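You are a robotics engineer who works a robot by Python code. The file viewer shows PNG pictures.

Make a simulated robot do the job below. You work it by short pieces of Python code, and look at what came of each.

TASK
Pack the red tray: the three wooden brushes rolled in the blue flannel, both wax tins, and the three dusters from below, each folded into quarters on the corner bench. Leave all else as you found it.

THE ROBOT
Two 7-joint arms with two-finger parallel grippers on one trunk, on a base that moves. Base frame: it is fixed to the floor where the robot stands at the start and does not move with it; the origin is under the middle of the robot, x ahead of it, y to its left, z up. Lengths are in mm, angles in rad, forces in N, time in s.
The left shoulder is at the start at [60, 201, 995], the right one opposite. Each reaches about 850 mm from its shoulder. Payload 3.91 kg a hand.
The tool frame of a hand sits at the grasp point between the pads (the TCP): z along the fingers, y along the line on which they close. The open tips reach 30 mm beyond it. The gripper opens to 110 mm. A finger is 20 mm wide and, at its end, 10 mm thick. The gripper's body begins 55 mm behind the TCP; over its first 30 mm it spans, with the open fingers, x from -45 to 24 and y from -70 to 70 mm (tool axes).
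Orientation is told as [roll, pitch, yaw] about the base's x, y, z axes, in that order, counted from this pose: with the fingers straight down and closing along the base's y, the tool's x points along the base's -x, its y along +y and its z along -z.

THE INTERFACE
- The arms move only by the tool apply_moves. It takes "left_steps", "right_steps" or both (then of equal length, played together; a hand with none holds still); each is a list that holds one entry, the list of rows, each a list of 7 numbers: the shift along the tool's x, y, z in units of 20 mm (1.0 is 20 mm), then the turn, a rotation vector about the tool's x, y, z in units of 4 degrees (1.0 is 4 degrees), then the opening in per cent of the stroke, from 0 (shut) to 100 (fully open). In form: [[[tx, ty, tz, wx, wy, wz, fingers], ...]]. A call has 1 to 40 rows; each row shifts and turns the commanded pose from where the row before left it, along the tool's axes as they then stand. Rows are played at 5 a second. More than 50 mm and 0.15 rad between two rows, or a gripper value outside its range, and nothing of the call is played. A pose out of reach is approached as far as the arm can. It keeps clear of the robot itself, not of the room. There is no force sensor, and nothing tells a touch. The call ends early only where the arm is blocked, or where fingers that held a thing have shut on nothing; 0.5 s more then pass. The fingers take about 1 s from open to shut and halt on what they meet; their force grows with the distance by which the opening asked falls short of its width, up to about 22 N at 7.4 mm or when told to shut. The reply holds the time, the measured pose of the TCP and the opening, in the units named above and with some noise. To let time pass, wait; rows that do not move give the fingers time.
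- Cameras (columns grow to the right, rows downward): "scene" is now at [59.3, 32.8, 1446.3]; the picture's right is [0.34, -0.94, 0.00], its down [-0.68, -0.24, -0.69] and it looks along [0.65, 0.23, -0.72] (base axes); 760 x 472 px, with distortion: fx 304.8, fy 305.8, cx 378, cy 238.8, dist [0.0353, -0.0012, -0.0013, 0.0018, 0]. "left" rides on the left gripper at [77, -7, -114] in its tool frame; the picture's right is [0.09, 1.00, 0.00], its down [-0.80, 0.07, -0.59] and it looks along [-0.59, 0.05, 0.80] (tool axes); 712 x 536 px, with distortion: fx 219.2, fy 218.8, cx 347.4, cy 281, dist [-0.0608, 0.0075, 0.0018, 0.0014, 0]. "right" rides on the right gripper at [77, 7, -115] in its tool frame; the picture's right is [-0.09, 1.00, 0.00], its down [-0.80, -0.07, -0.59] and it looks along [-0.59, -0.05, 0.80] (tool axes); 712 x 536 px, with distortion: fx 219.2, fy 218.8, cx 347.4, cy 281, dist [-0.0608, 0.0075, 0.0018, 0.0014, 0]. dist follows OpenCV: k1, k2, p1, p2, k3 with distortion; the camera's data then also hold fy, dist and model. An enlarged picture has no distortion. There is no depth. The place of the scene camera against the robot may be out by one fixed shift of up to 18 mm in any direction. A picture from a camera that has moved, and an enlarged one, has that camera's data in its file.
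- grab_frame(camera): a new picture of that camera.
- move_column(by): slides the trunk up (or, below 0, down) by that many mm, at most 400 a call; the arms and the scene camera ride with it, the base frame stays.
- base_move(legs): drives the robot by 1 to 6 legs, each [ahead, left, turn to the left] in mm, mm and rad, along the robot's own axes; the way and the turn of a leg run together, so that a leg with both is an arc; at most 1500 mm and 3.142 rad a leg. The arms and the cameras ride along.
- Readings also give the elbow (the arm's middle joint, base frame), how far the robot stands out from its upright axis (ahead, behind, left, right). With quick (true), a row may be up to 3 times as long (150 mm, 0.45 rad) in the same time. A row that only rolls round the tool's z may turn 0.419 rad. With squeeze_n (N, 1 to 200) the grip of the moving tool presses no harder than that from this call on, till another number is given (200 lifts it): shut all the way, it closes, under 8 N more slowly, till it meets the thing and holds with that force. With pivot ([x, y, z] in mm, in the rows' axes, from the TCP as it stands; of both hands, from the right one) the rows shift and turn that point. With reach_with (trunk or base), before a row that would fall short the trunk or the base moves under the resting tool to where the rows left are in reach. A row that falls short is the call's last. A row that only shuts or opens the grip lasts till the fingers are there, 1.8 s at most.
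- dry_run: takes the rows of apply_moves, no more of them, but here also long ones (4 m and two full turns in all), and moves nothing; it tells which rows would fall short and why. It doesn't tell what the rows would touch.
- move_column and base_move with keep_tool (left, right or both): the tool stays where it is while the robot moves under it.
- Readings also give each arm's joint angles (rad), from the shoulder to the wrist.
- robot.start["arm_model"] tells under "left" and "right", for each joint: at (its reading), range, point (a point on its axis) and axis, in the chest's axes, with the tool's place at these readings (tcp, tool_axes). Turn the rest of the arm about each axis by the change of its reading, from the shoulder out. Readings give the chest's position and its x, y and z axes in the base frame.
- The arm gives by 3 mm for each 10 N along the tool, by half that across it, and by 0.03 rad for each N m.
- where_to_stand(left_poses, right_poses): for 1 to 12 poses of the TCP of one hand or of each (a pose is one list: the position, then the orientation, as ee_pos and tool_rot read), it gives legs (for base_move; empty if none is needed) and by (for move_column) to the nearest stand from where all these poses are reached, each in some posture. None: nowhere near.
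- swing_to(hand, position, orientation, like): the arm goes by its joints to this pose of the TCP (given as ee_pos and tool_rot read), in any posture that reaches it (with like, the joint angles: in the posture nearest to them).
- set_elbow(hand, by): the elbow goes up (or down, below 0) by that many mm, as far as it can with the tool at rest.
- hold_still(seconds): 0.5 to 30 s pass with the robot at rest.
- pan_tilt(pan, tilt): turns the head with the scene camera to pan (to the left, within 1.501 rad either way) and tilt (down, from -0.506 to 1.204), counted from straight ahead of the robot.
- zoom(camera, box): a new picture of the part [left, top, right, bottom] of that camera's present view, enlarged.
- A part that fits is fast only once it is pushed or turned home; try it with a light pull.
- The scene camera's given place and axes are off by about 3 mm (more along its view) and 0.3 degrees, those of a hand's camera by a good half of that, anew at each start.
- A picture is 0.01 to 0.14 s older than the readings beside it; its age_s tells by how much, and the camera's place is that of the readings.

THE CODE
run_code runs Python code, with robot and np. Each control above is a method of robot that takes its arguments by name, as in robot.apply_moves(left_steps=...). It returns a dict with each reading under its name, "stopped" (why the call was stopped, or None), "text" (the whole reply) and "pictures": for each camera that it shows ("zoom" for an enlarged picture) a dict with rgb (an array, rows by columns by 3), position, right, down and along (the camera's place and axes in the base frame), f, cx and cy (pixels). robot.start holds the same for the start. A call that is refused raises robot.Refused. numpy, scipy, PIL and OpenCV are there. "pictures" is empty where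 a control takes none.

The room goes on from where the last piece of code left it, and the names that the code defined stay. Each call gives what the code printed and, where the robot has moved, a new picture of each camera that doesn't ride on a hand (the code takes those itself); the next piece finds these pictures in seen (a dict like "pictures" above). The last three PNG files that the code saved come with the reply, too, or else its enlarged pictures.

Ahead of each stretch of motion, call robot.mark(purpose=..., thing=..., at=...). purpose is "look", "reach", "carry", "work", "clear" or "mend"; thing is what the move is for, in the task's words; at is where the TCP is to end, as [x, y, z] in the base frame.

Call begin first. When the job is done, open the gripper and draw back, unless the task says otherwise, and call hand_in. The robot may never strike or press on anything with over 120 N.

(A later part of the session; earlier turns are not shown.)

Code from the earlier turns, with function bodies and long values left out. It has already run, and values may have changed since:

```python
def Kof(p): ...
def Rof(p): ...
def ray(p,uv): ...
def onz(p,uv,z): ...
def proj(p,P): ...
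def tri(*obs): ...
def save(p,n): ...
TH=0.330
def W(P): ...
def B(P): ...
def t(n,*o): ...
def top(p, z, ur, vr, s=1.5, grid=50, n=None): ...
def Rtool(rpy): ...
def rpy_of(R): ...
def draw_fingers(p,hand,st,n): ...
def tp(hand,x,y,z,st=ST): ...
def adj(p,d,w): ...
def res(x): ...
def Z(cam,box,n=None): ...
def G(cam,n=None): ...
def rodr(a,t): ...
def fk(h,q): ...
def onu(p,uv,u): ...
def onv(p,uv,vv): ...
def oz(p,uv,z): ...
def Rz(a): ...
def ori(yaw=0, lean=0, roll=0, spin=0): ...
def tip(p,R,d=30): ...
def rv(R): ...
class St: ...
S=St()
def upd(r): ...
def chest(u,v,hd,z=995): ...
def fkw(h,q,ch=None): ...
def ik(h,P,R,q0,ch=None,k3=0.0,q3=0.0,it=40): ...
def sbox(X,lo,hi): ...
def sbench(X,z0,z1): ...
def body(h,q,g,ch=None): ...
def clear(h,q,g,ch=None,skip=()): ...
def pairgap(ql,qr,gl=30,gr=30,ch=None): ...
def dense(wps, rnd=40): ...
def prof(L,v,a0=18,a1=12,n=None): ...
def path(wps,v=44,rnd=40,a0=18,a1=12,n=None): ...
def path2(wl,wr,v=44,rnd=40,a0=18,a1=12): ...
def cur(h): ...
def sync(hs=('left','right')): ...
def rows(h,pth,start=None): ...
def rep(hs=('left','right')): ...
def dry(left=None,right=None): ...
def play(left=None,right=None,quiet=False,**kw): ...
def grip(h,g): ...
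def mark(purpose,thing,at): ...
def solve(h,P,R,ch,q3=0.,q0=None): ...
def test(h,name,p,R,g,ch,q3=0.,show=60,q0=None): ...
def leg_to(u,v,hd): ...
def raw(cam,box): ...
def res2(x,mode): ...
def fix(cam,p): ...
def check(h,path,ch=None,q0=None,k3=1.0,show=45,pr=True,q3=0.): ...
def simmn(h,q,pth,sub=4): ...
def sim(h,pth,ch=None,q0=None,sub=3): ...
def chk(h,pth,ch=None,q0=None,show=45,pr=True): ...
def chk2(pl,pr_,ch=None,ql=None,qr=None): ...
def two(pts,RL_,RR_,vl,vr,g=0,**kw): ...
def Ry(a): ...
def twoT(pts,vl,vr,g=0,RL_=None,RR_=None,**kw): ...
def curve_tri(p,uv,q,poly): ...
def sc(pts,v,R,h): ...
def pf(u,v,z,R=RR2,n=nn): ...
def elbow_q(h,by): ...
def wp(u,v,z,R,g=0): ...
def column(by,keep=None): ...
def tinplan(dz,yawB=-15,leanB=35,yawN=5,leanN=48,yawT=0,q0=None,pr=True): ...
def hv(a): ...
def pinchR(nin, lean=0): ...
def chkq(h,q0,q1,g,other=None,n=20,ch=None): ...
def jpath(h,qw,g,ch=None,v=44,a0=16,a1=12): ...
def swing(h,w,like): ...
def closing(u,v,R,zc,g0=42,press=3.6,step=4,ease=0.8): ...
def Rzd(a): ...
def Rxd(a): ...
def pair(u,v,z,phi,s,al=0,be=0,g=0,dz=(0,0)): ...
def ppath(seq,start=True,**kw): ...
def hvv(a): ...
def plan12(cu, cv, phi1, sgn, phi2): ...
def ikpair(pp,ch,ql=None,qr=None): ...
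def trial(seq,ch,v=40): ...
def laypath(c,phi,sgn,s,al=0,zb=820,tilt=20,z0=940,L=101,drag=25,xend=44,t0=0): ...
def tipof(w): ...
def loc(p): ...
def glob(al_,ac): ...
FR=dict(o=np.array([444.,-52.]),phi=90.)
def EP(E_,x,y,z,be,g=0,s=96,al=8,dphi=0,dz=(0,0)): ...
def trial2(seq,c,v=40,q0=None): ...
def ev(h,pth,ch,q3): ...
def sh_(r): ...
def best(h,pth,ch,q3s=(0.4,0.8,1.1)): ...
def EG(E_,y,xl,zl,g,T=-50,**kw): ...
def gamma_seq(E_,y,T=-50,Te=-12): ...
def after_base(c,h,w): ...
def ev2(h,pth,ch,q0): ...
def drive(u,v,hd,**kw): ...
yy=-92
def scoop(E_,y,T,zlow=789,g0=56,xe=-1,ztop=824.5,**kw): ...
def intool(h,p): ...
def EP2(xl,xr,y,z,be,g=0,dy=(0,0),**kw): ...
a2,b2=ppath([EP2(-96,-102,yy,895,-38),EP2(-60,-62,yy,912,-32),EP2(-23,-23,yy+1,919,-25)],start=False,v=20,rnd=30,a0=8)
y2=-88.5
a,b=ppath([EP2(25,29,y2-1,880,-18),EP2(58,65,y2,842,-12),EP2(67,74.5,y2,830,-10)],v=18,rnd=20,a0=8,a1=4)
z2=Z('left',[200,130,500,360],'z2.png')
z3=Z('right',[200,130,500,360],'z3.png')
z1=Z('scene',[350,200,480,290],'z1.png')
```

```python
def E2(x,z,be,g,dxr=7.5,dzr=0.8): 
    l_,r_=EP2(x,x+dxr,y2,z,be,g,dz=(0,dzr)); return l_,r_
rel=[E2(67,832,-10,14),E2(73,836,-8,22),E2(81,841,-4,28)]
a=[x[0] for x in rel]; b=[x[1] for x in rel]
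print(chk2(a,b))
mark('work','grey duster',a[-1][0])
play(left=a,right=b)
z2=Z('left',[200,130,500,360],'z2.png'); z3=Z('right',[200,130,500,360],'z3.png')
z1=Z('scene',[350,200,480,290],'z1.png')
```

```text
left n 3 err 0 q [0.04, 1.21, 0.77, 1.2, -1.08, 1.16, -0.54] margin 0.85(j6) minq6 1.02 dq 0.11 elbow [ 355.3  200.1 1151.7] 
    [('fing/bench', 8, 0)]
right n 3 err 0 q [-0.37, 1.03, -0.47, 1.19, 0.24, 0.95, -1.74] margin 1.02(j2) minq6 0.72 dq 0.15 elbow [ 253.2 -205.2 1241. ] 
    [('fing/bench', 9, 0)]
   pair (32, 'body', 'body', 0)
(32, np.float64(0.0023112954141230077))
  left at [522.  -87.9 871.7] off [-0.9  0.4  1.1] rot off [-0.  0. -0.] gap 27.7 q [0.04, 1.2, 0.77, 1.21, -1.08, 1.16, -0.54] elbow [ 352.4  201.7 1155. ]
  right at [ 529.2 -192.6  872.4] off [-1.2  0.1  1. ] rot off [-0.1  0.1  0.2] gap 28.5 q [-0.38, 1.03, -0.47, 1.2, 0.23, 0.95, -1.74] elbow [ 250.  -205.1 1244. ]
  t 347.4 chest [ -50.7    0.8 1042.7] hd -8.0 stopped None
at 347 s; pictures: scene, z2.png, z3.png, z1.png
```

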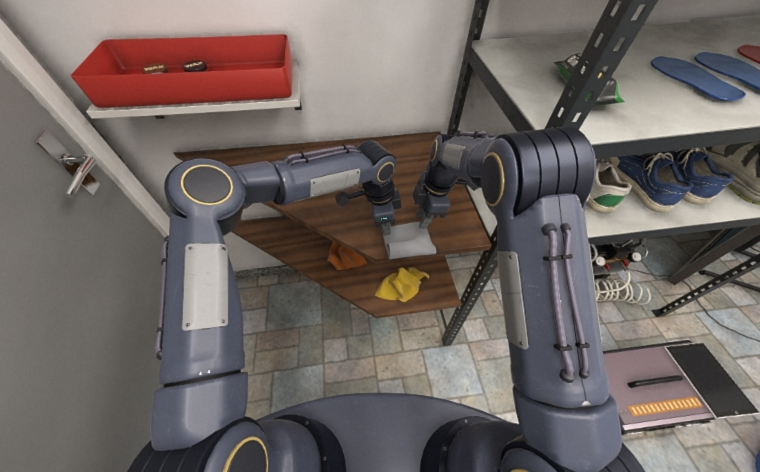

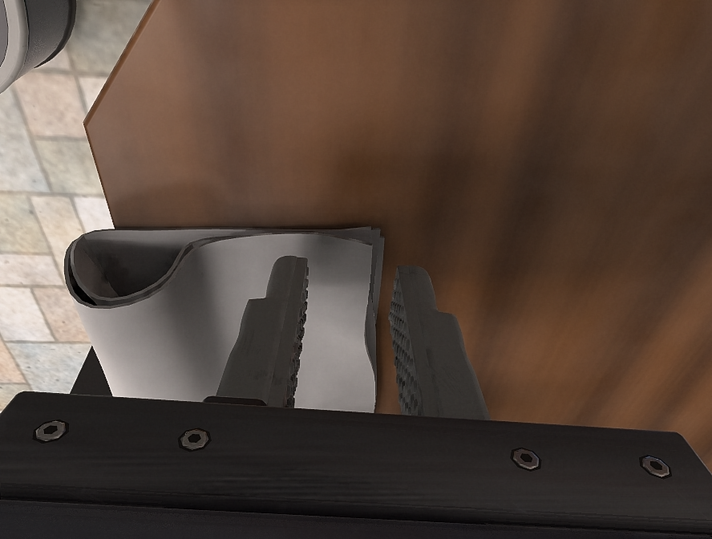

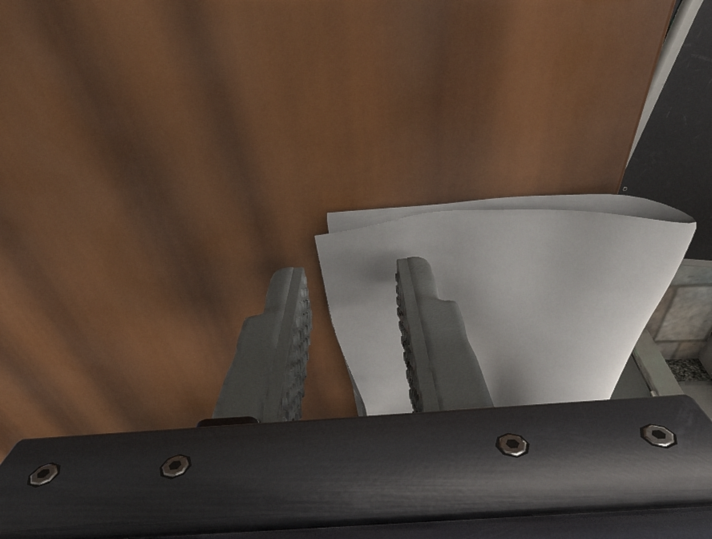

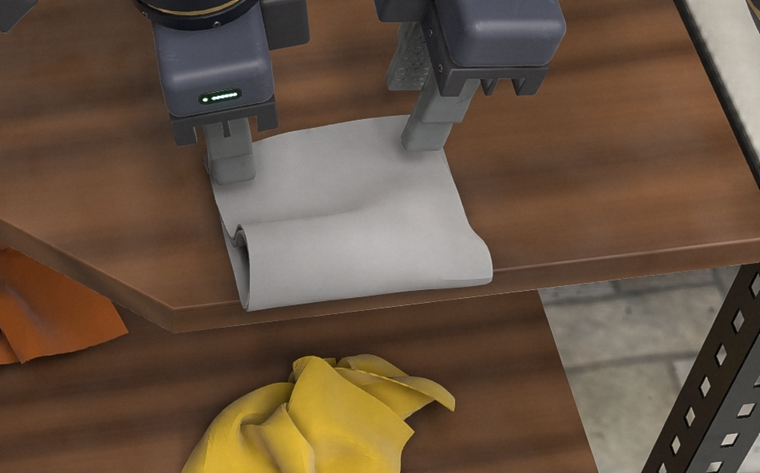

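```python
def pinrow(xp,zp,g,be=3.5): 
    return E2(xp-5-g/2,zp+(g/2+5)*np.sin(np.radians(be)),be,g)
sw=[E2(70,840,0,28),pinrow(76,834,28),pinrow(76,827,28),pinrow(76,824,28),pinrow(76,824,31),pinrow(76,824,38),pinrow(76,824,46),pinrow(76,824,54),pinrow(76,824,62),pinrow(76,824,70),pinrow(76,824,74)]
# the fingers lag about one row: order each opening one row early
gs=[x[0][2] for x in sw]; gs=gs[:3]+gs[4:]+[gs[-1]]
a=[(x[0][0],x[0][1],g) for x,g in zip(sw,gs)]; b=[(x[1][0],x[1][1],g) for x,g in zip(sw,gs)]
print(chk2(a,b))
play(left=a,right=b)
z2=Z('left',[200,130,500,360],'z2.png'); z3=Z('right',[200,130,500,360],'z3.png')
z1=Z('scene',[350,200,480,290],'z1.png')
```

```text
left n 11 err 0 q [0.07, 1.21, 0.79, 1.28, -1.01, 1.19, -0.51] margin 0.76(j6) minq6 1.19 dq 0.04 elbow [ 356.5  206.9 1147. ] 
    [('fing/bench', 3, 6)]
right n 11 err 0 q [-0.38, 1.02, -0.47, 1.28, 0.22, 1.01, -1.72] margin 0.92(j6) minq6 1.01 dq 0.05 elbow [ 249.7 -204.9 1245.6] 
    [('fing/bench', 3, 8)]
   pair (32, 'body', 'body', 0)
(32, np.float64(0.007944084137570497))
  left at [479.5 -87.7 857.6] off [-0.3  0.6  1.4] rot off [-0.  -0.2  0. ] gap 74.1 q [0.07, 1.21, 0.8, 1.29, -1.02, 1.19, -0.5] elbow [ 355.3  210.2 1148. ]
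  right at [ 486.1 -191.7  857.8] off [-1.2  1.   0.8] rot off [ 0.  -0.2  0.1] gap 73.7 q [-0.4, 1.01, -0.49, 1.3, 0.24, 1.0, -1.74] elbow [ 246.3 -200.6 1249. ]
  t 349.8 chest [ -50.8    0.8 1042.7] hd -8.0 stopped None
at 350 s; pictures: scene, z2.png, z3.png, z1.png
```

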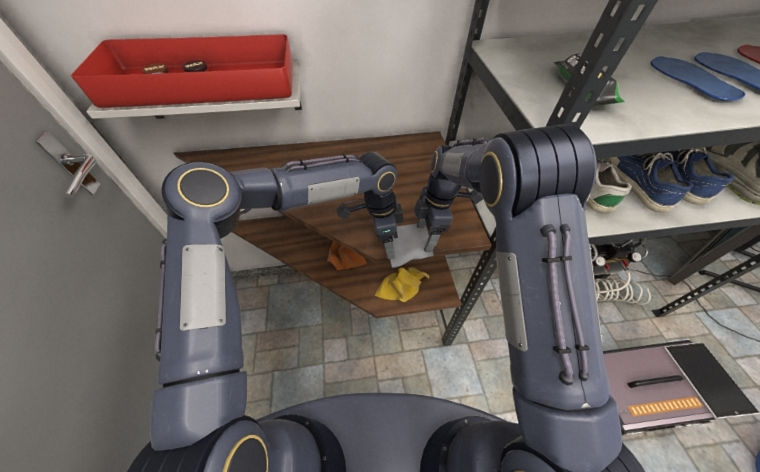

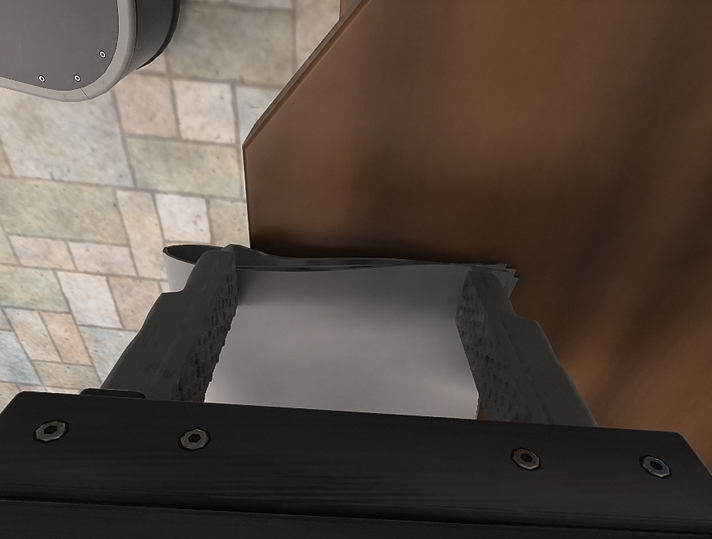

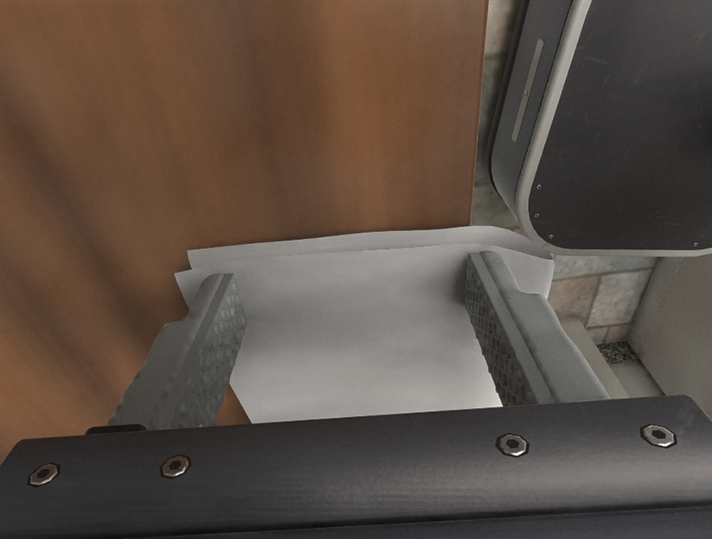

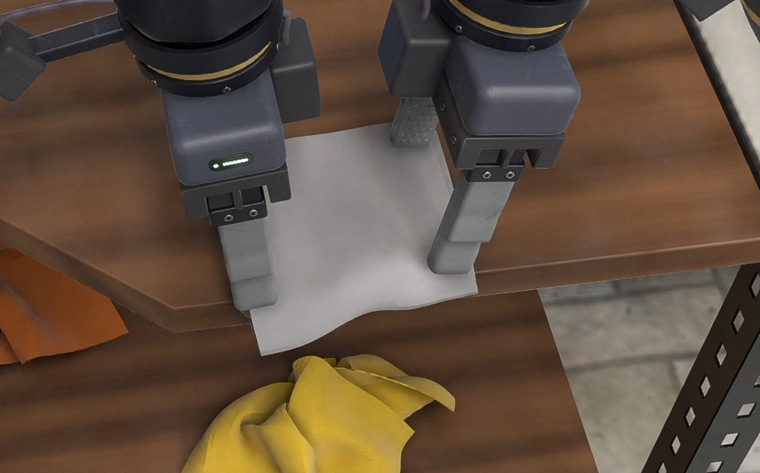

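```python
y3=-92
seq=[E2(35,862,0,70),EP(FR,-12,y3,880,-25,62),EG(FR,y3,-62,830,56,-52),EG(FR,y3,-52,795,56,-60)]
a,b=ppath(seq,v=30,rnd=25)
print(len(a)); chk2(a,b); dry(left=a,right=b)
mark('reach','grey duster',a[-1][0])
play(left=a,right=b)
z2=Z('left',[230,140,500,345],'z2.png'); z3=Z('right',[200,140,470,345],'z3.png')
z1=Z('scene',[350,200,480,290],'z1.png')
```

```text
14
left n 14 err 0 q [-0.36, 1.24, 0.36, 2.1, -2.41, 1.43, 1.09] margin 0.45(j5) minq6 0.91 dq 0.18 elbow [ 322.5   83.1 1184.6] 
    [('fing/bench', 22, 0)]
right n 14 err 0 q [0.08, 0.92, -0.02, 2.36, -0.18, -1.13, -1.9] margin 0.27(j4) minq6 0.05 dq 0.22 elbow [ 233.3 -334.2 1226.3] 
    [('fing/bench', 22, 0)]
   pair (32, 'body', 'body', 0)
dry: every row is in reach
  left at [378.7 -92.2 835.1] off [-1.6 -0.4  1. ] rot off [ 0.1  0.  -0.1] gap 57.0 q [-0.36, 1.24, 0.36, 2.1, -2.4, 1.44, 1.1] elbow [ 320.1   82.7 1187. ]
  right at [ 378.9 -195.9  834. ] off [-1.4  0.2 -0.1] rot off [-0.2 -0.   0.1] gap 55.9 q [0.08, 0.92, -0.03, 2.36, -0.18, -1.13, -1.91] elbow [ 231.9 -332.1 1227. ]
  t 353.2 chest [ -51.5    0.3 1043.5] hd -8.0 stopped None
at 353 s; pictures: scene, z2.png, z3.png, z1.png
```

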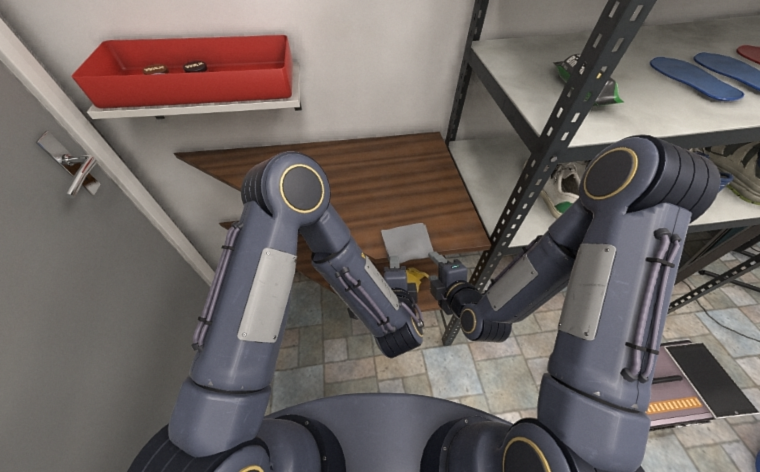

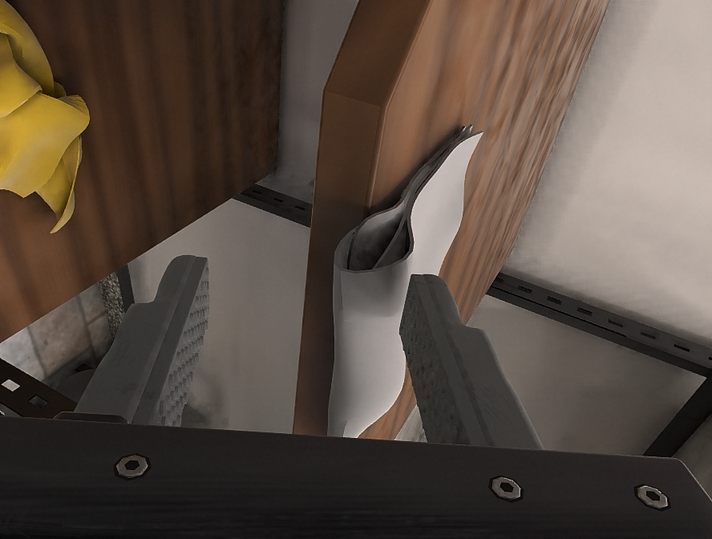

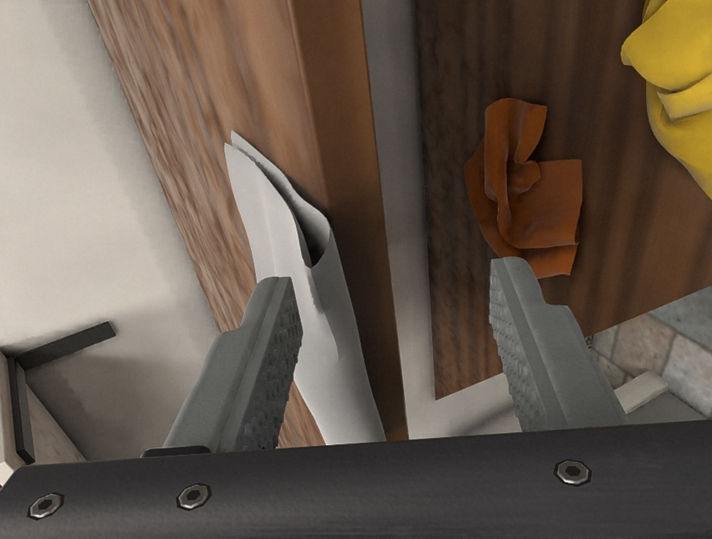

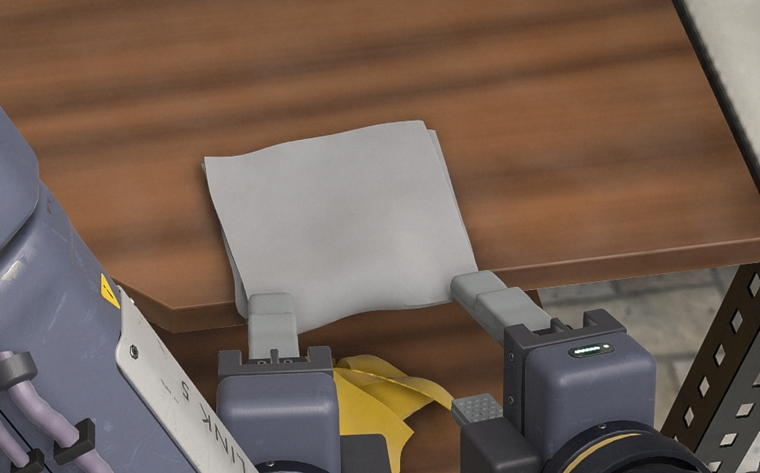

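```python
for uv in [(335,255),(345,270),(385,268),(413,250),(410,210),(365,215),(483,132)]: print('L',onv(z2,uv,-83))
for uv in [(330,228),(326,250),(311,268),(303,240),(290,210),(225,145),(231,131)]: print('R',onv(z3,uv,-201))
t('farL',(z1,(204,157)),(z2,(483,132))); t('farR top',(z1,(424,121)),(z3,(225,145))); t('farR bot',(z1,(436,130)),(z3,(231,131)))
print(oz(z1,(250,320),830),oz(z1,(450,303),826),oz(z1,(375,311),826))
app,cl_,fin=scoop(FR,y3,-62)
qa=S.q['left'],S.q['right']
```

```text
L [408.2 -83.  824.4]
L [403.3 -83.  830.2]
L [411.1 -83.  838.7]
L [424.9 -83.  841.3]
L [446.9 -83.  830.9]
L [434.4 -83.  820.8]
L [531.9 -83.  828.5]
R [ 436.2 -201.   821.7]
R [ 425.  -201.   828.5]
R [ 418.9 -201.   836.4]
R [ 435.1 -201.   831.8]
R [ 456.3 -201.   827.2]
R [ 529.9 -201.   826.3]
R [ 544.  -201.   818.8]
farL [526.1 -80.2 829.9] [0.8 0.8]
farR top [ 539.1 -198.2  824.7] [0.6 0.6]
farR bot [ 535.1 -204.4  821.1] [0.4 0.4]
[424.5 -87.2 830. ] [ 424.  -185.2  826. ] [ 424.2 -148.3  826. ]
at 353 s; pictures: none, as the robot has not moved
```

```python
def EG2(xl,xr,z,g,T,y,s=94,dz=(0,0)):
    return EG(FR,y,xl,z+dz[0],g,T,s=s)[0],EG(FR,y,xr,z+dz[1],g,T,s=s)[1]
y3=-90
app=[EG2(-18,-8,806,56,-62,y3)]
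a,b=ppath(app,v=16,a0=10,a1=6)
cl_=[EG2(-15,-6,812,48,-62,y3),EG2(-13,-5,818,38,-62,y3),EG2(-12,-3,822,28,-62,y3),EG2(-12,-2,824.5,18,-62,y3,dz=(1,0)),EG2(-12,-2,825,12,-62,y3,dz=(1.5,0))]
a+=[x[0] for x in cl_]; b+=[x[1] for x in cl_]
chk2(a,b)
mark('reach','grey duster',a[-1][0])
play(left=a,right=b)
z2=Z('left',[280,190,420,295],'z2.png'); z3=Z('right',[280,190,420,295],'z3.png')
z1=Z('scene',[370,210,460,275],'z1.png')
```

```text
left n 10 err 0 q [-0.33, 1.2, 0.33, 2.06, -2.44, 1.38, 1.06] margin 0.41(j5) minq6 1.36 dq 0.02 elbow [ 321.6   94.7 1194.4] 
    [('fing/bench', 11, 7)]
right n 10 err 0 q [0.05, 0.91, -0.01, 2.25, -0.15, -1.04, -1.89] margin 0.32(j4) minq6 1.02 dq 0.03 elbow [ 231.6 -328.3 1232.7] 
    [('fing/bench', 3, 7)]
   pair (30, 'body', 'body', 6)
  left at [407.1 -91.6 846.6] off [-1.5 -0.7  0.9] rot off [ 0.2  0.2 -0.1] gap 15.6 q [-0.34, 1.2, 0.34, 2.06, -2.43, 1.38, 1.06] elbow [ 319.9   94.4 1197. ]
  right at [ 416.9 -193.   844.2] off [-1.6  0.2 -0. ] rot off [0.1 0.1 0.1] gap 12.2 q [0.06, 0.91, 0.0, 2.26, -0.16, -1.04, -1.9] elbow [ 229.7 -329.2 1233. ]
  t 355.6 chest [ -51.4    0.3 1044. ] hd -8.0 stopped None
at 356 s; pictures: scene, z2.png, z3.png, z1.png
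```

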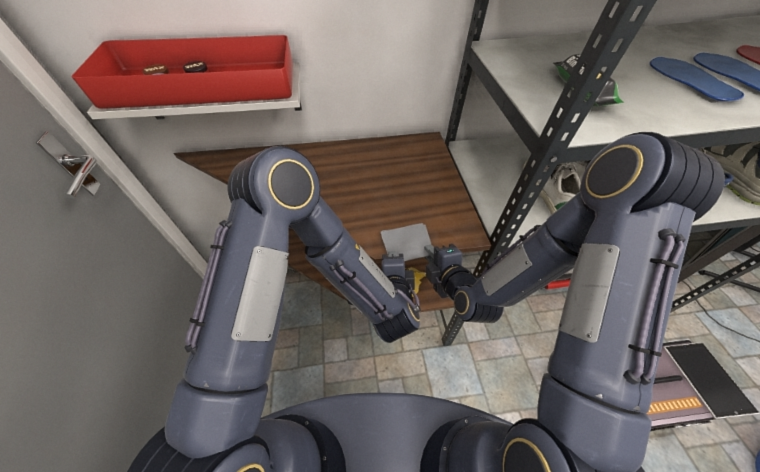

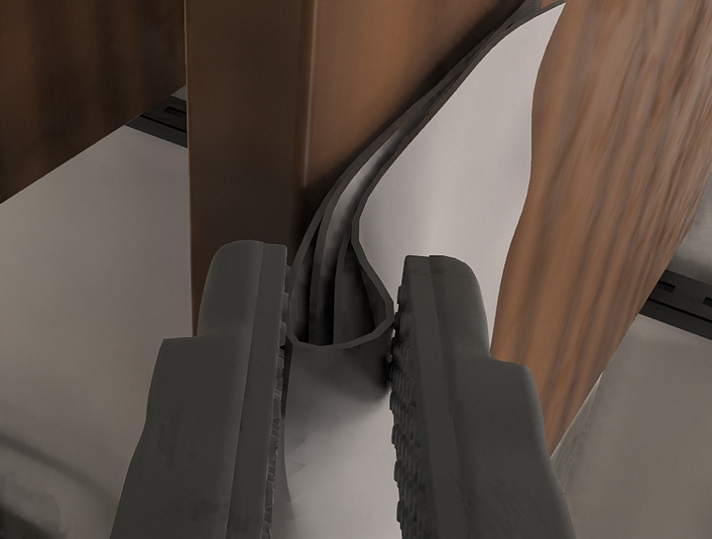

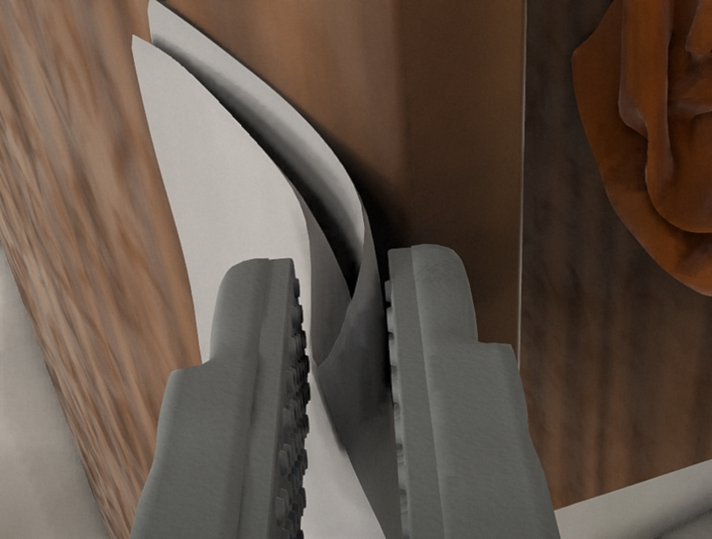

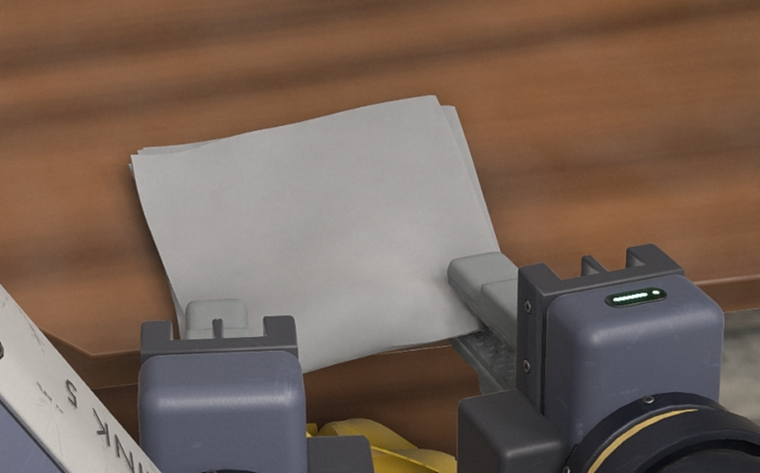

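```python
fin=[EG2(-12,-2,826.5,0,-62,y3,dz=(1.5,0))]*2
sG=94.5
TS=(230,120,0,1143)
def before_base(c,w):
    """pose now that becomes w after the robot (arms riding along) has gone to stand c"""
    c0=np.array(S.c); hd0=np.degrees(np.arctan2(S.C[1,0],S.C[0,0])) if False else HD()
    A=Rzd(hd0-c[2]); return (c0+A@(w[0]-np.array([c[0],c[1],c[3]])),A@w[1],w[2])
def HD(): return np.degrees(S.r['robot x, y, heading'][2]+0)+0 if False else np.degrees(np.arctan2(S.C[1,0],S.C[0,0]))
print(S.C, S.r['robot x, y, heading'], TH)
```

```text
[[ 1.   0.1  0. ]
 [-0.1  1.  -0. ]
 [-0.   0.   1. ]] [-56.0, -16.6, 0.189] 0.33
at 356 s; pictures: none, as the robot has not moved
```

```python
over=pair(860,200,1290,90,sG,7,-35)
carry=(before_base(TS,over[0]),before_base(TS,over[1]))
print(tipof(carry[0]),tipof(carry[1]))
af=[x[0] for x in fin]; bf=[x[1] for x in fin]
mid=pair(510,-85,1060,85,sG,7,-40)
seq=[fin[-1],EP(FR,5,y3,880,-54,s=sG),EP(FR,25,y3+8,950,-46,s=sG),mid,carry]
a,b=ppath(seq,start=False,v=36,rnd=40,a0=10)
print(len(a)); chk2(af+a,bf+b)
ql_=S.ql[-1] if hasattr(S,'ql') else None
chk('left',af+a,pr=False); qL=S.qs[-1]; chk('right',bf+b,pr=False); qR=S.qs[-1]
lay=[over,pair(900,200,1200,90,sG,7,-35),pair(880,200,1160,90,sG,7,-28),pair(828,200,1096,90,sG,7,-14),pair(828,200,1096,90,sG,7,-14,18),pair(832,200,1260,90,sG,7,-14,18)]
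a5,b5=ppath(lay,start=False,v=25,rnd=15)
chk2(a5,b5,chest(*TS),qL,qR)
```

```text
[ 590.2   38.7 1191. ] [ 577.1  -54.9 1191. ]
15
left n 17 err 0 q [0.1, 0.56, 0.81, 1.1, -0.9, 1.23, -1.04] margin 0.42(j5) minq6 0.83 dq 0.22 elbow [ 229.   279.2 1306.4] 
    [('fing/bench', 13, 0)]
right n 17 err 0 q [-1.03, 0.93, -1.15, 0.87, 0.49, 1.17, -1.42] margin 0.39(j4) minq6 0.02 dq 0.32 elbow [ 136.4  -81.3 1314.5] 
    [('fing/bench', 5, 0)]
   pair (27, 'body', 'body', 10)
left n 17 err 0 q [-0.0, 0.72, 0.77, 0.81, -0.8, 1.64, -1.12] margin 0.37(j6) minq6 1.05 dq 0.09 elbow [ 512.4  406.7 1381.7] 
    [('body/trayF', 18, 8), ('fing/shelf', 19, 8), ('fing/trayF', 24, 9), ('wrist/trayF', 43, 8)]
right n 17 err 0 q [-0.79, 1.03, -1.01, 0.49, 0.55, 1.66, -1.32] margin 0.35(j6) minq6 0.98 dq 0.12 elbow [ 492.4   49.6 1378.4] 
    [('body/trayF', 18, 8), ('body/trayR', 18, 8), ('fing/trayR', 19, 9), ('fing/shelf', 19, 8), ('fing/trayF', 24, 9), ('wrist/trayR', 40, 8), ('wrist/trayF', 43, 8)]
   pair (27, 'body', 'body', 0)
at 356 s; pictures: none, as the robot has not moved
```

```python
TS=(255,125,0,1143)
carry=(before_base(TS,over[0]),before_base(TS,over[1]))
mid=pair(500,-85,1060,85,sG,7,-40)
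seq=[fin[-1],EP(FR,5,y3,880,-54,s=sG),EP(FR,22,y3+8,950,-46,s=sG),mid,carry]
a,b=ppath(seq,start=False,v=34,rnd=40,a0=10)
chk2(af+a,bf+b); dry(left=af+a,right=bf+b)
mark('carry','grey duster',a[-1][0])
play(left=af,right=bf)
if min(S.g['left'],S.g['right'])>2.5:
    play(left=a,right=b)
z2=Z('left',[230,130,480,320],'z2.png'); z3=Z('right',[230,130,480,320],'z3.png')
z1=Z('scene',[230,40,450,200],'z1.png')
```

```text
left n 17 err 0 q [0.13, 0.49, 0.82, 1.21, -0.88, 1.2, -1.0] margin 0.42(j5) minq6 0.83 dq 0.21 elbow [ 209.1  287.9 1317.1] 
    [('fing/bench', 13, 0)]
right n 17 err 0 q [-1.14, 0.88, -1.2, 1.0, 0.48, 1.13, -1.44] margin 0.39(j4) minq6 0.03 dq 0.32 elbow [ 108.1  -77.4 1327.4] 
    [('fing/bench', 5, 0)]
   pair (27, 'body', 'body', 10)
dry: every row is in reach
  left at [404.4 -90.8 842.6] off [-1.4 -0.   0.7] rot off [ 0.1 -0.2 -0.1] gap 14.1 q [-0.35, 1.21, 0.33, 2.07, -2.44, 1.4, 1.07] elbow [ 320.8   91.  1192. ]
  right at [ 414.3 -192.7  841. ] off [-1.5  0.4  0.6] rot off [ 0.2 -0.1  0.1] gap 6.1 q [0.07, 0.92, 0.0, 2.26, -0.17, -1.07, -1.9] elbow [ 232.6 -330.2 1229. ]
  t 356.8 chest [ -51.4    0.3 1044. ] hd -8.0 stopped None
  left at [ 546.8   42.9 1216.1] off [-1.5 -0.3  0.7] rot off [-0.2 -0.1  0.1] gap 13.7 q [0.11, 0.48, 0.8, 1.21, -0.86, 1.2, -0.99] elbow [ 205.4  288.  1319. ]
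  right at [ 533.   -57.7 1216.1] off [-1.2 -0.1  0.7] rot off [-0.1  0.  -0. ] gap 4.6 q [-1.14, 0.87, -1.2, 1.01, 0.47, 1.12, -1.44] elbow [ 103.7  -76.8 1329. ]
  t 361.1 chest [ -51.2    1.6 1043. ] hd -8.0 stopped None
at 361 s; pictures: scene, z2.png, z3.png, z1.png
```

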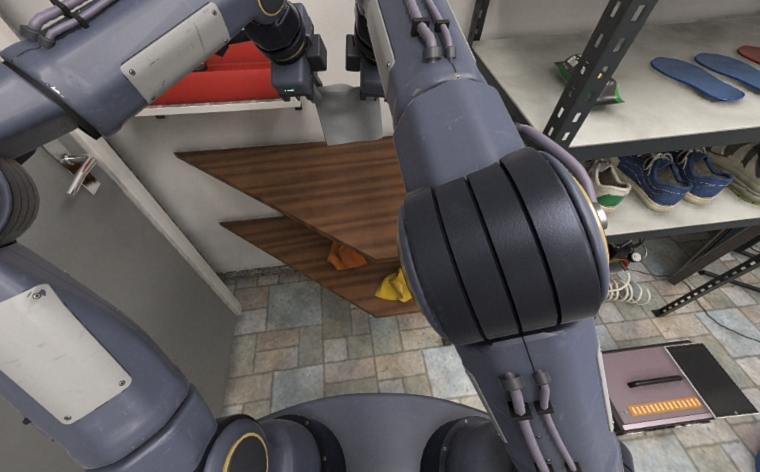

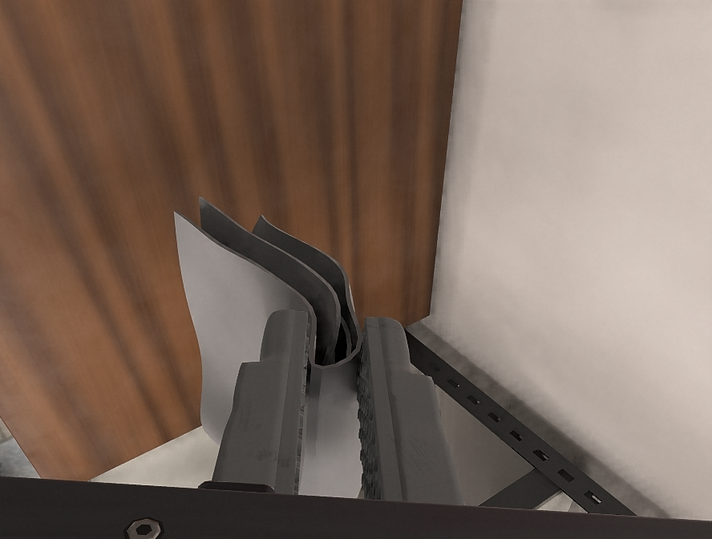

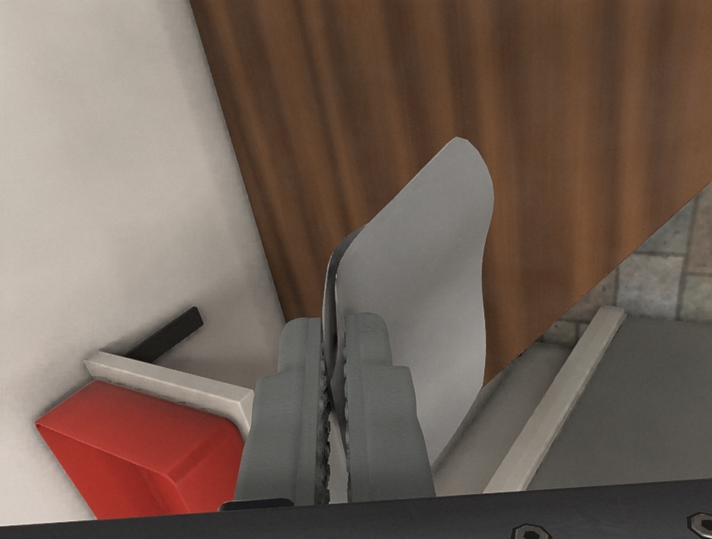

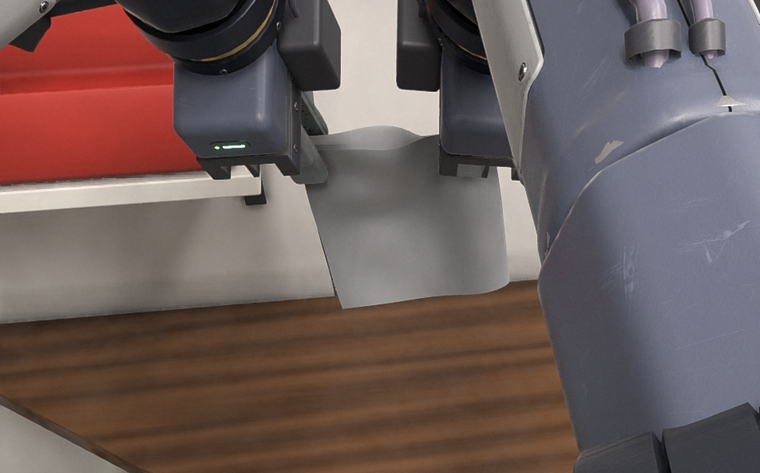

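```python
mark('carry','grey duster',over[0][0])
column(100)
r_=drive(255,125,0)
z2=Z('left',[150,100,560,400],'z2.png'); z3=Z('right',[150,100,560,400],'z3.png')
z1=Z('scene',[230,30,450,220],'z1.png')
```

```text
left at [ 547.8   43.4 1315.6] off [-0.5  0.2  0.2] rot off [-0.2  0.1  0.1] gap 13.7 q [0.13, 0.49, 0.83, 1.21, -0.89, 1.21, -0.98] elbow [ 208.3  290.2 1416. ]
  right at [ 533.3  -57.1 1314.8] off [-0.9  0.5 -0.6] rot off [-0.1 -0.1 -0. ] gap 4.6 q [-1.15, 0.88, -1.22, 1.02, 0.49, 1.12, -1.45] elbow [ 103.4  -74.5 1428. ]
  t 363.1 chest [ -51.     1.8 1143.4] hd -8.0 stopped None
  left at [ 845.1  250.9 1315.8] off [0. 0. 0.] rot off [0. 0. 0.] gap 13.7 q [0.13, 0.49, 0.83, 1.21, -0.89, 1.21, -0.98] elbow [ 473.6  447.7 1416. ]
  right at [ 844.7  149.4 1315.1] off [0. 0. 0.] rot off [0. 0. 0.] gap 4.6 q [-1.15, 0.88, -1.22, 1.02, 0.49, 1.12, -1.44] elbow [ 421.2   72.4 1428. ]
  t 365.8 chest [ 257.9  125.6 1143.4] hd 0.1 stopped None
at 367 s; pictures: scene, z2.png, z3.png, z1.png
```

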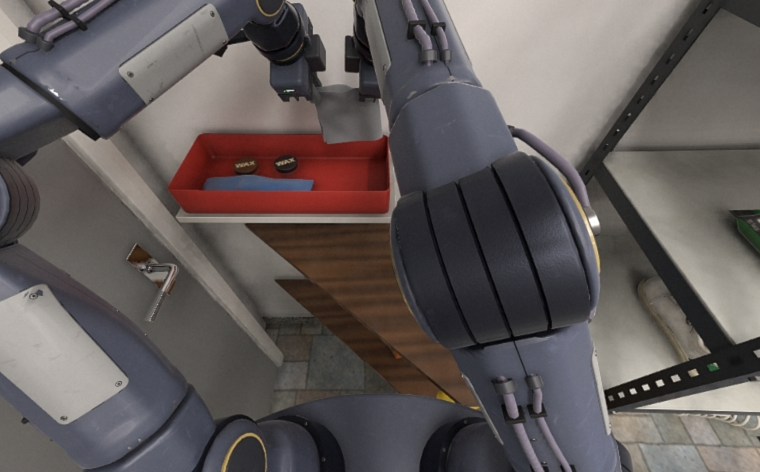

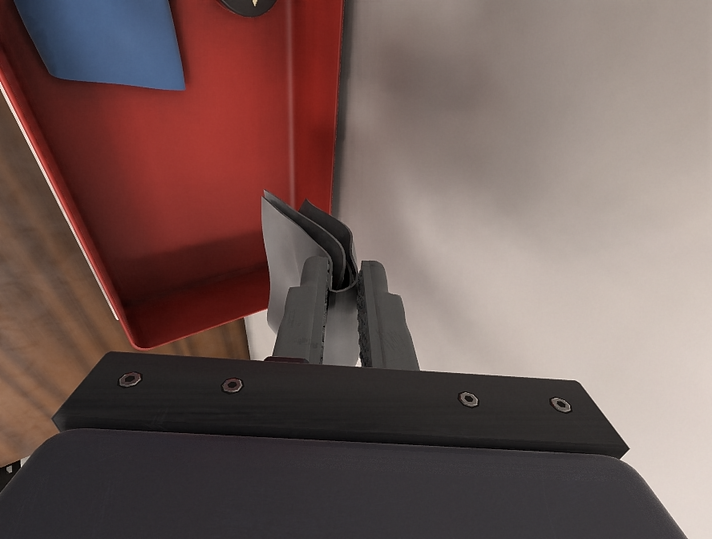

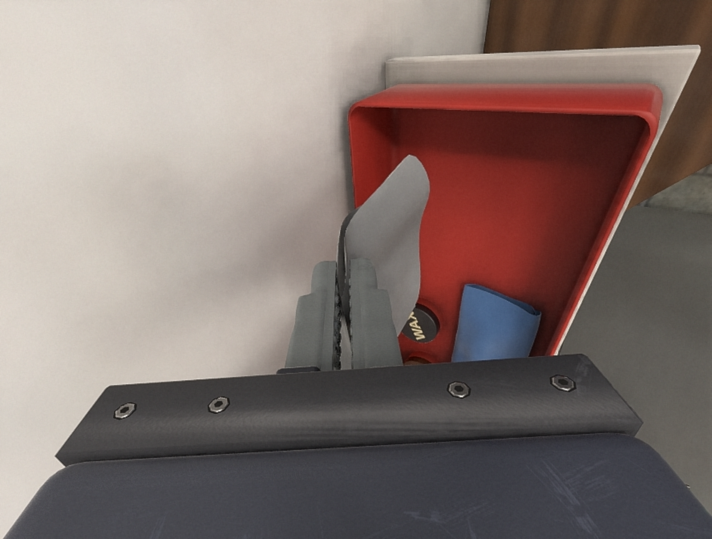

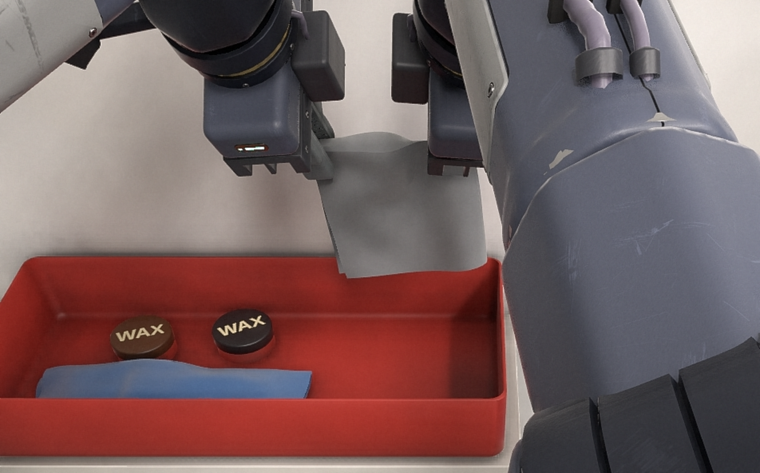

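```python
t('rim front right',(z1,(503,398)),(z3,(657,116)),(z2,(137,347)))
t('rim back right',(z1,(499,259)),(z3,(352,108)))
t('roll end back',(z1,(311,372)),(z2,(185,89)),(z3,(465,284)))
print('floor back',oz(z2,(294,120),1083),oz(z1,(380,318),1083),'floor back right',oz(z3,(392,140),1083),oz(z1,(490,318),1083))
t('cloth lower left',(z1,(347,278)),(z2,(262,196)))
t('cloth lower right',(z1,(484,264)),(z3,(412,155)))
print(tipof(cur('left')),tipof(cur('right')))
```

```text
rim front right [ 764.8  114.9 1147.4] [1.2 0.5 1.3]
rim back right [ 944.6  116.2 1151.9] [0.4 0.4]
roll end back [ 855.9  285.8 1092.4] [0.8 0.6 0.5]
floor back [ 947.9  258.8 1083. ] [ 945.5  232.  1083. ] floor back right [ 948.9  157.2 1083. ] [ 946.8  122.9 1083. ]
cloth lower left [ 868.2  242.9 1184.7] [0.5 0.5]
cloth lower right [ 875.2  129.8 1193.6] [0.3 0.3]
[ 862.2  247.2 1291.4] [ 861.8  153.  1290.7]
at 367 s; pictures: none, as the robot has not moved
```

```python
def traylay(zf,vc=205,u0=910,u1=815,L=104):
    P_=lambda u,z,be,g=0: pair(u,vc,z,90,sG,7,be,g)
    return [P_(u0,zf+L+22,-35),P_(u0-4,zf+L,-35),P_(u0-28,zf+L-14,-32),P_(u0-55,zf+L-42,-26),P_(u1+14,zf+30,-18),P_(u1,zf+13,-14)],P_
seq,PT=traylay(1084)
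a,b=ppath(seq,v=18,rnd=15,a0=12,a1=5)
print(len(a)); chk2(a,b); dry(left=a,right=b)
mark('carry','grey duster',a[-1][0])
play(left=a,right=b)
z2=Z('left',[150,100,560,400],'z2.png'); z3=Z('right',[150,100,560,400],'z3.png')
z1=Z('scene',[270,110,420,230],'z1.png')
```

```text
16
left n 16 err 0 q [0.26, 0.65, 0.77, 1.48, -0.82, 1.13, -0.91] margin 0.82(j6) minq6 0.98 dq 0.05 elbow [ 515.   468.2 1377.2] 
    [('fing/shelf', 10, 15), ('body/trayF', 17, 15), ('fing/trayF', 19, 15), ('wrist/trayF', 32, 15), ('fing/wall', 38, 5), ('body/wall', 38, 5)]
right n 16 err 0 q [-1.05, 1.0, -1.04, 1.29, 0.6, 1.07, -1.51] margin 0.90(j6) minq6 0.90 dq 0.05 elbow [ 458.    93.7 1399.3] 
    [('fing/shelf', 10, 15), ('body/trayF', 17, 15), ('body/trayR', 18, 15), ('fing/trayF', 19, 15), ('fing/trayR', 24, 13), ('wrist/trayF', 32, 15), ('wrist/trayR', 34, 15), ('fing/wall', 38, 5), ('body/wall', 38, 5)]
   pair (26, 'body', 'body', 0)
dry: every row is in reach
  left at [ 807.1  255.4 1126.9] off [-0.7 -0.5  1. ] rot off [-0.  -0.1  0.1] gap 6.5 q [0.26, 0.65, 0.76, 1.49, -0.82, 1.13, -0.91] elbow [ 512.1  467.3 1380. ]
  right at [ 807.4  154.2 1126.1] off [-0.4  0.1  0.2] rot off [ 0.1 -0.1 -0. ] gap 4.6 q [-1.06, 1.0, -1.04, 1.3, 0.6, 1.06, -1.51] elbow [ 454.6   92.7 1401. ]
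  t 370.8 chest [ 257.4  125.6 1143.7] hd 0.1 stopped None
at 371 s; pictures: scene, z2.png, z3.png, z1.png
```

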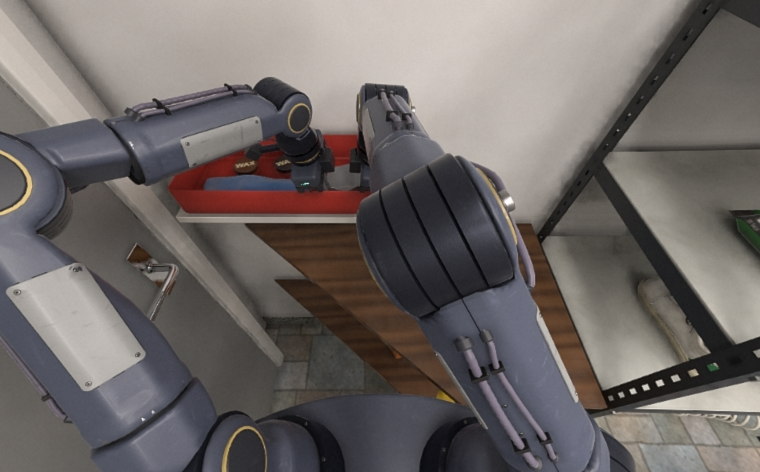

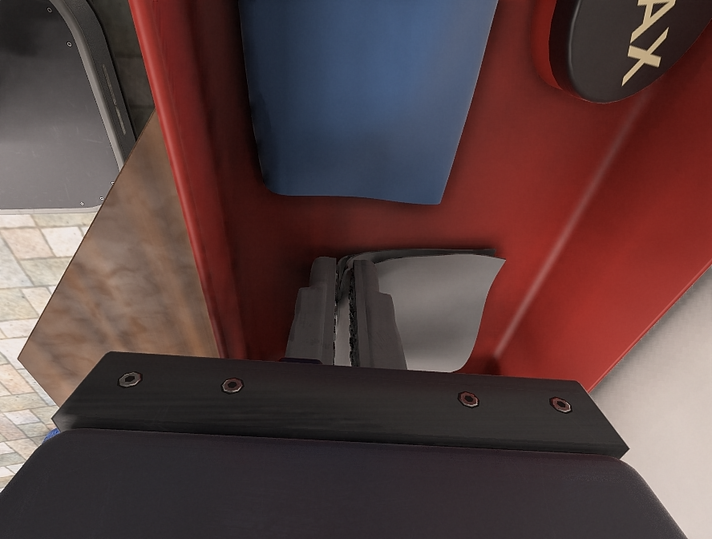

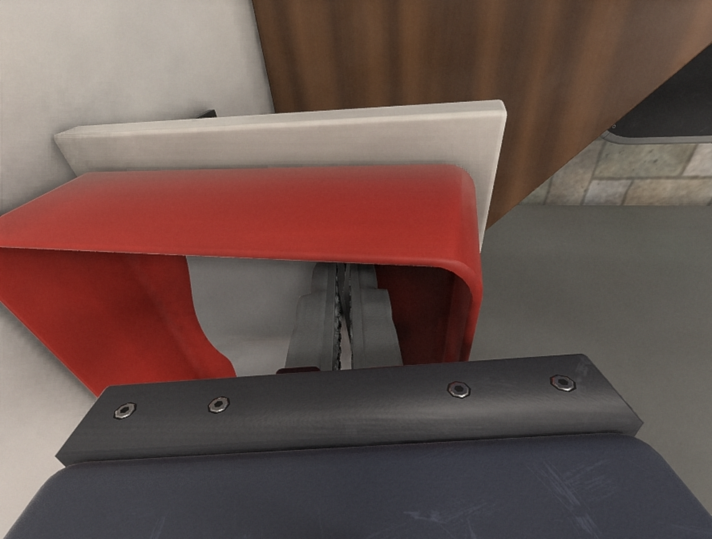

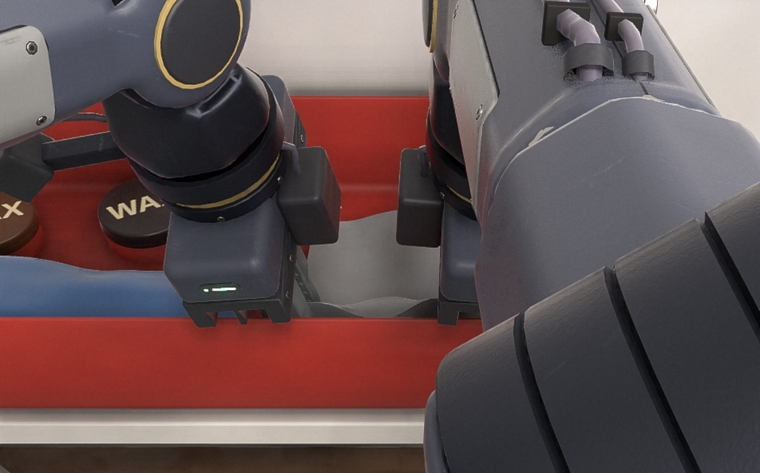

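```python
def trayleave(PT,zf,u1=815):
    rel=[PT(u1,zf+14,-14,20),PT(u1,zf+19,-14,28),PT(u1-1,zf+32,-14,30)]
    a,b=ppath([rel[-1],PT(u1-6,zf+90,-16,30),PT(u1-30,zf+135,-22,30)],start=False,v=26,rnd=20,a0=14)
    return [x[0] for x in rel]+a,[x[1] for x in rel]+b
a,b=trayleave(PT,1084)
chk2(a,b)
mark('clear','grey duster',a[-1][0])
play(left=a,right=b)
z2=Z('left',[200,130,500,360],'z2.png'); z3=Z('right',[200,130,500,360],'z3.png')
z1=Z('scene',[270,110,420,230],'z1.png')
```

```text
left n 9 err 0 q [0.26, 0.41, 0.86, 1.47, -0.73, 1.23, -0.94] margin 0.75(j6) minq6 1.13 dq 0.06 elbow [ 446.2  465.1 1423. ] 
    [('fing/trayF', 6, 1), ('fing/shelf', 9, 0), ('body/trayF', 17, 0), ('wrist/trayF', 33, 0)]
right n 9 err 0 q [-1.27, 0.84, -1.19, 1.28, 0.47, 1.16, -1.42] margin 0.81(j6) minq6 1.07 dq 0.06 elbow [ 391.    71.2 1438.6] 
    [('fing/trayF', 6, 1), ('fing/shelf', 9, 0), ('body/trayF', 17, 0), ('body/trayR', 19, 0), ('fing/trayR', 24, 1), ('wrist/trayF', 33, 0), ('wrist/trayR', 35, 0)]
   pair (27, 'body', 'body', 0)
  left at [ 772.1  255.9 1246.7] off [-1.8  0.   0.1] rot off [ 0.1 -0.1  0.1] gap 29.6 q [0.25, 0.4, 0.85, 1.48, -0.72, 1.22, -0.94] elbow [ 441.2  464.1 1425. ]
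  right at [ 772.5  153.9 1247.1] off [-1.3 -0.2  0.5] rot off [-0.1 -0.1  0.1] gap 29.6 q [-1.28, 0.83, -1.19, 1.29, 0.47, 1.16, -1.42] elbow [ 386.4   69.5 1440. ]
  t 373.7 chest [ 257.   125.5 1143.1] hd 0.1 stopped None
at 374 s; pictures: scene, z2.png, z3.png, z1.png
```

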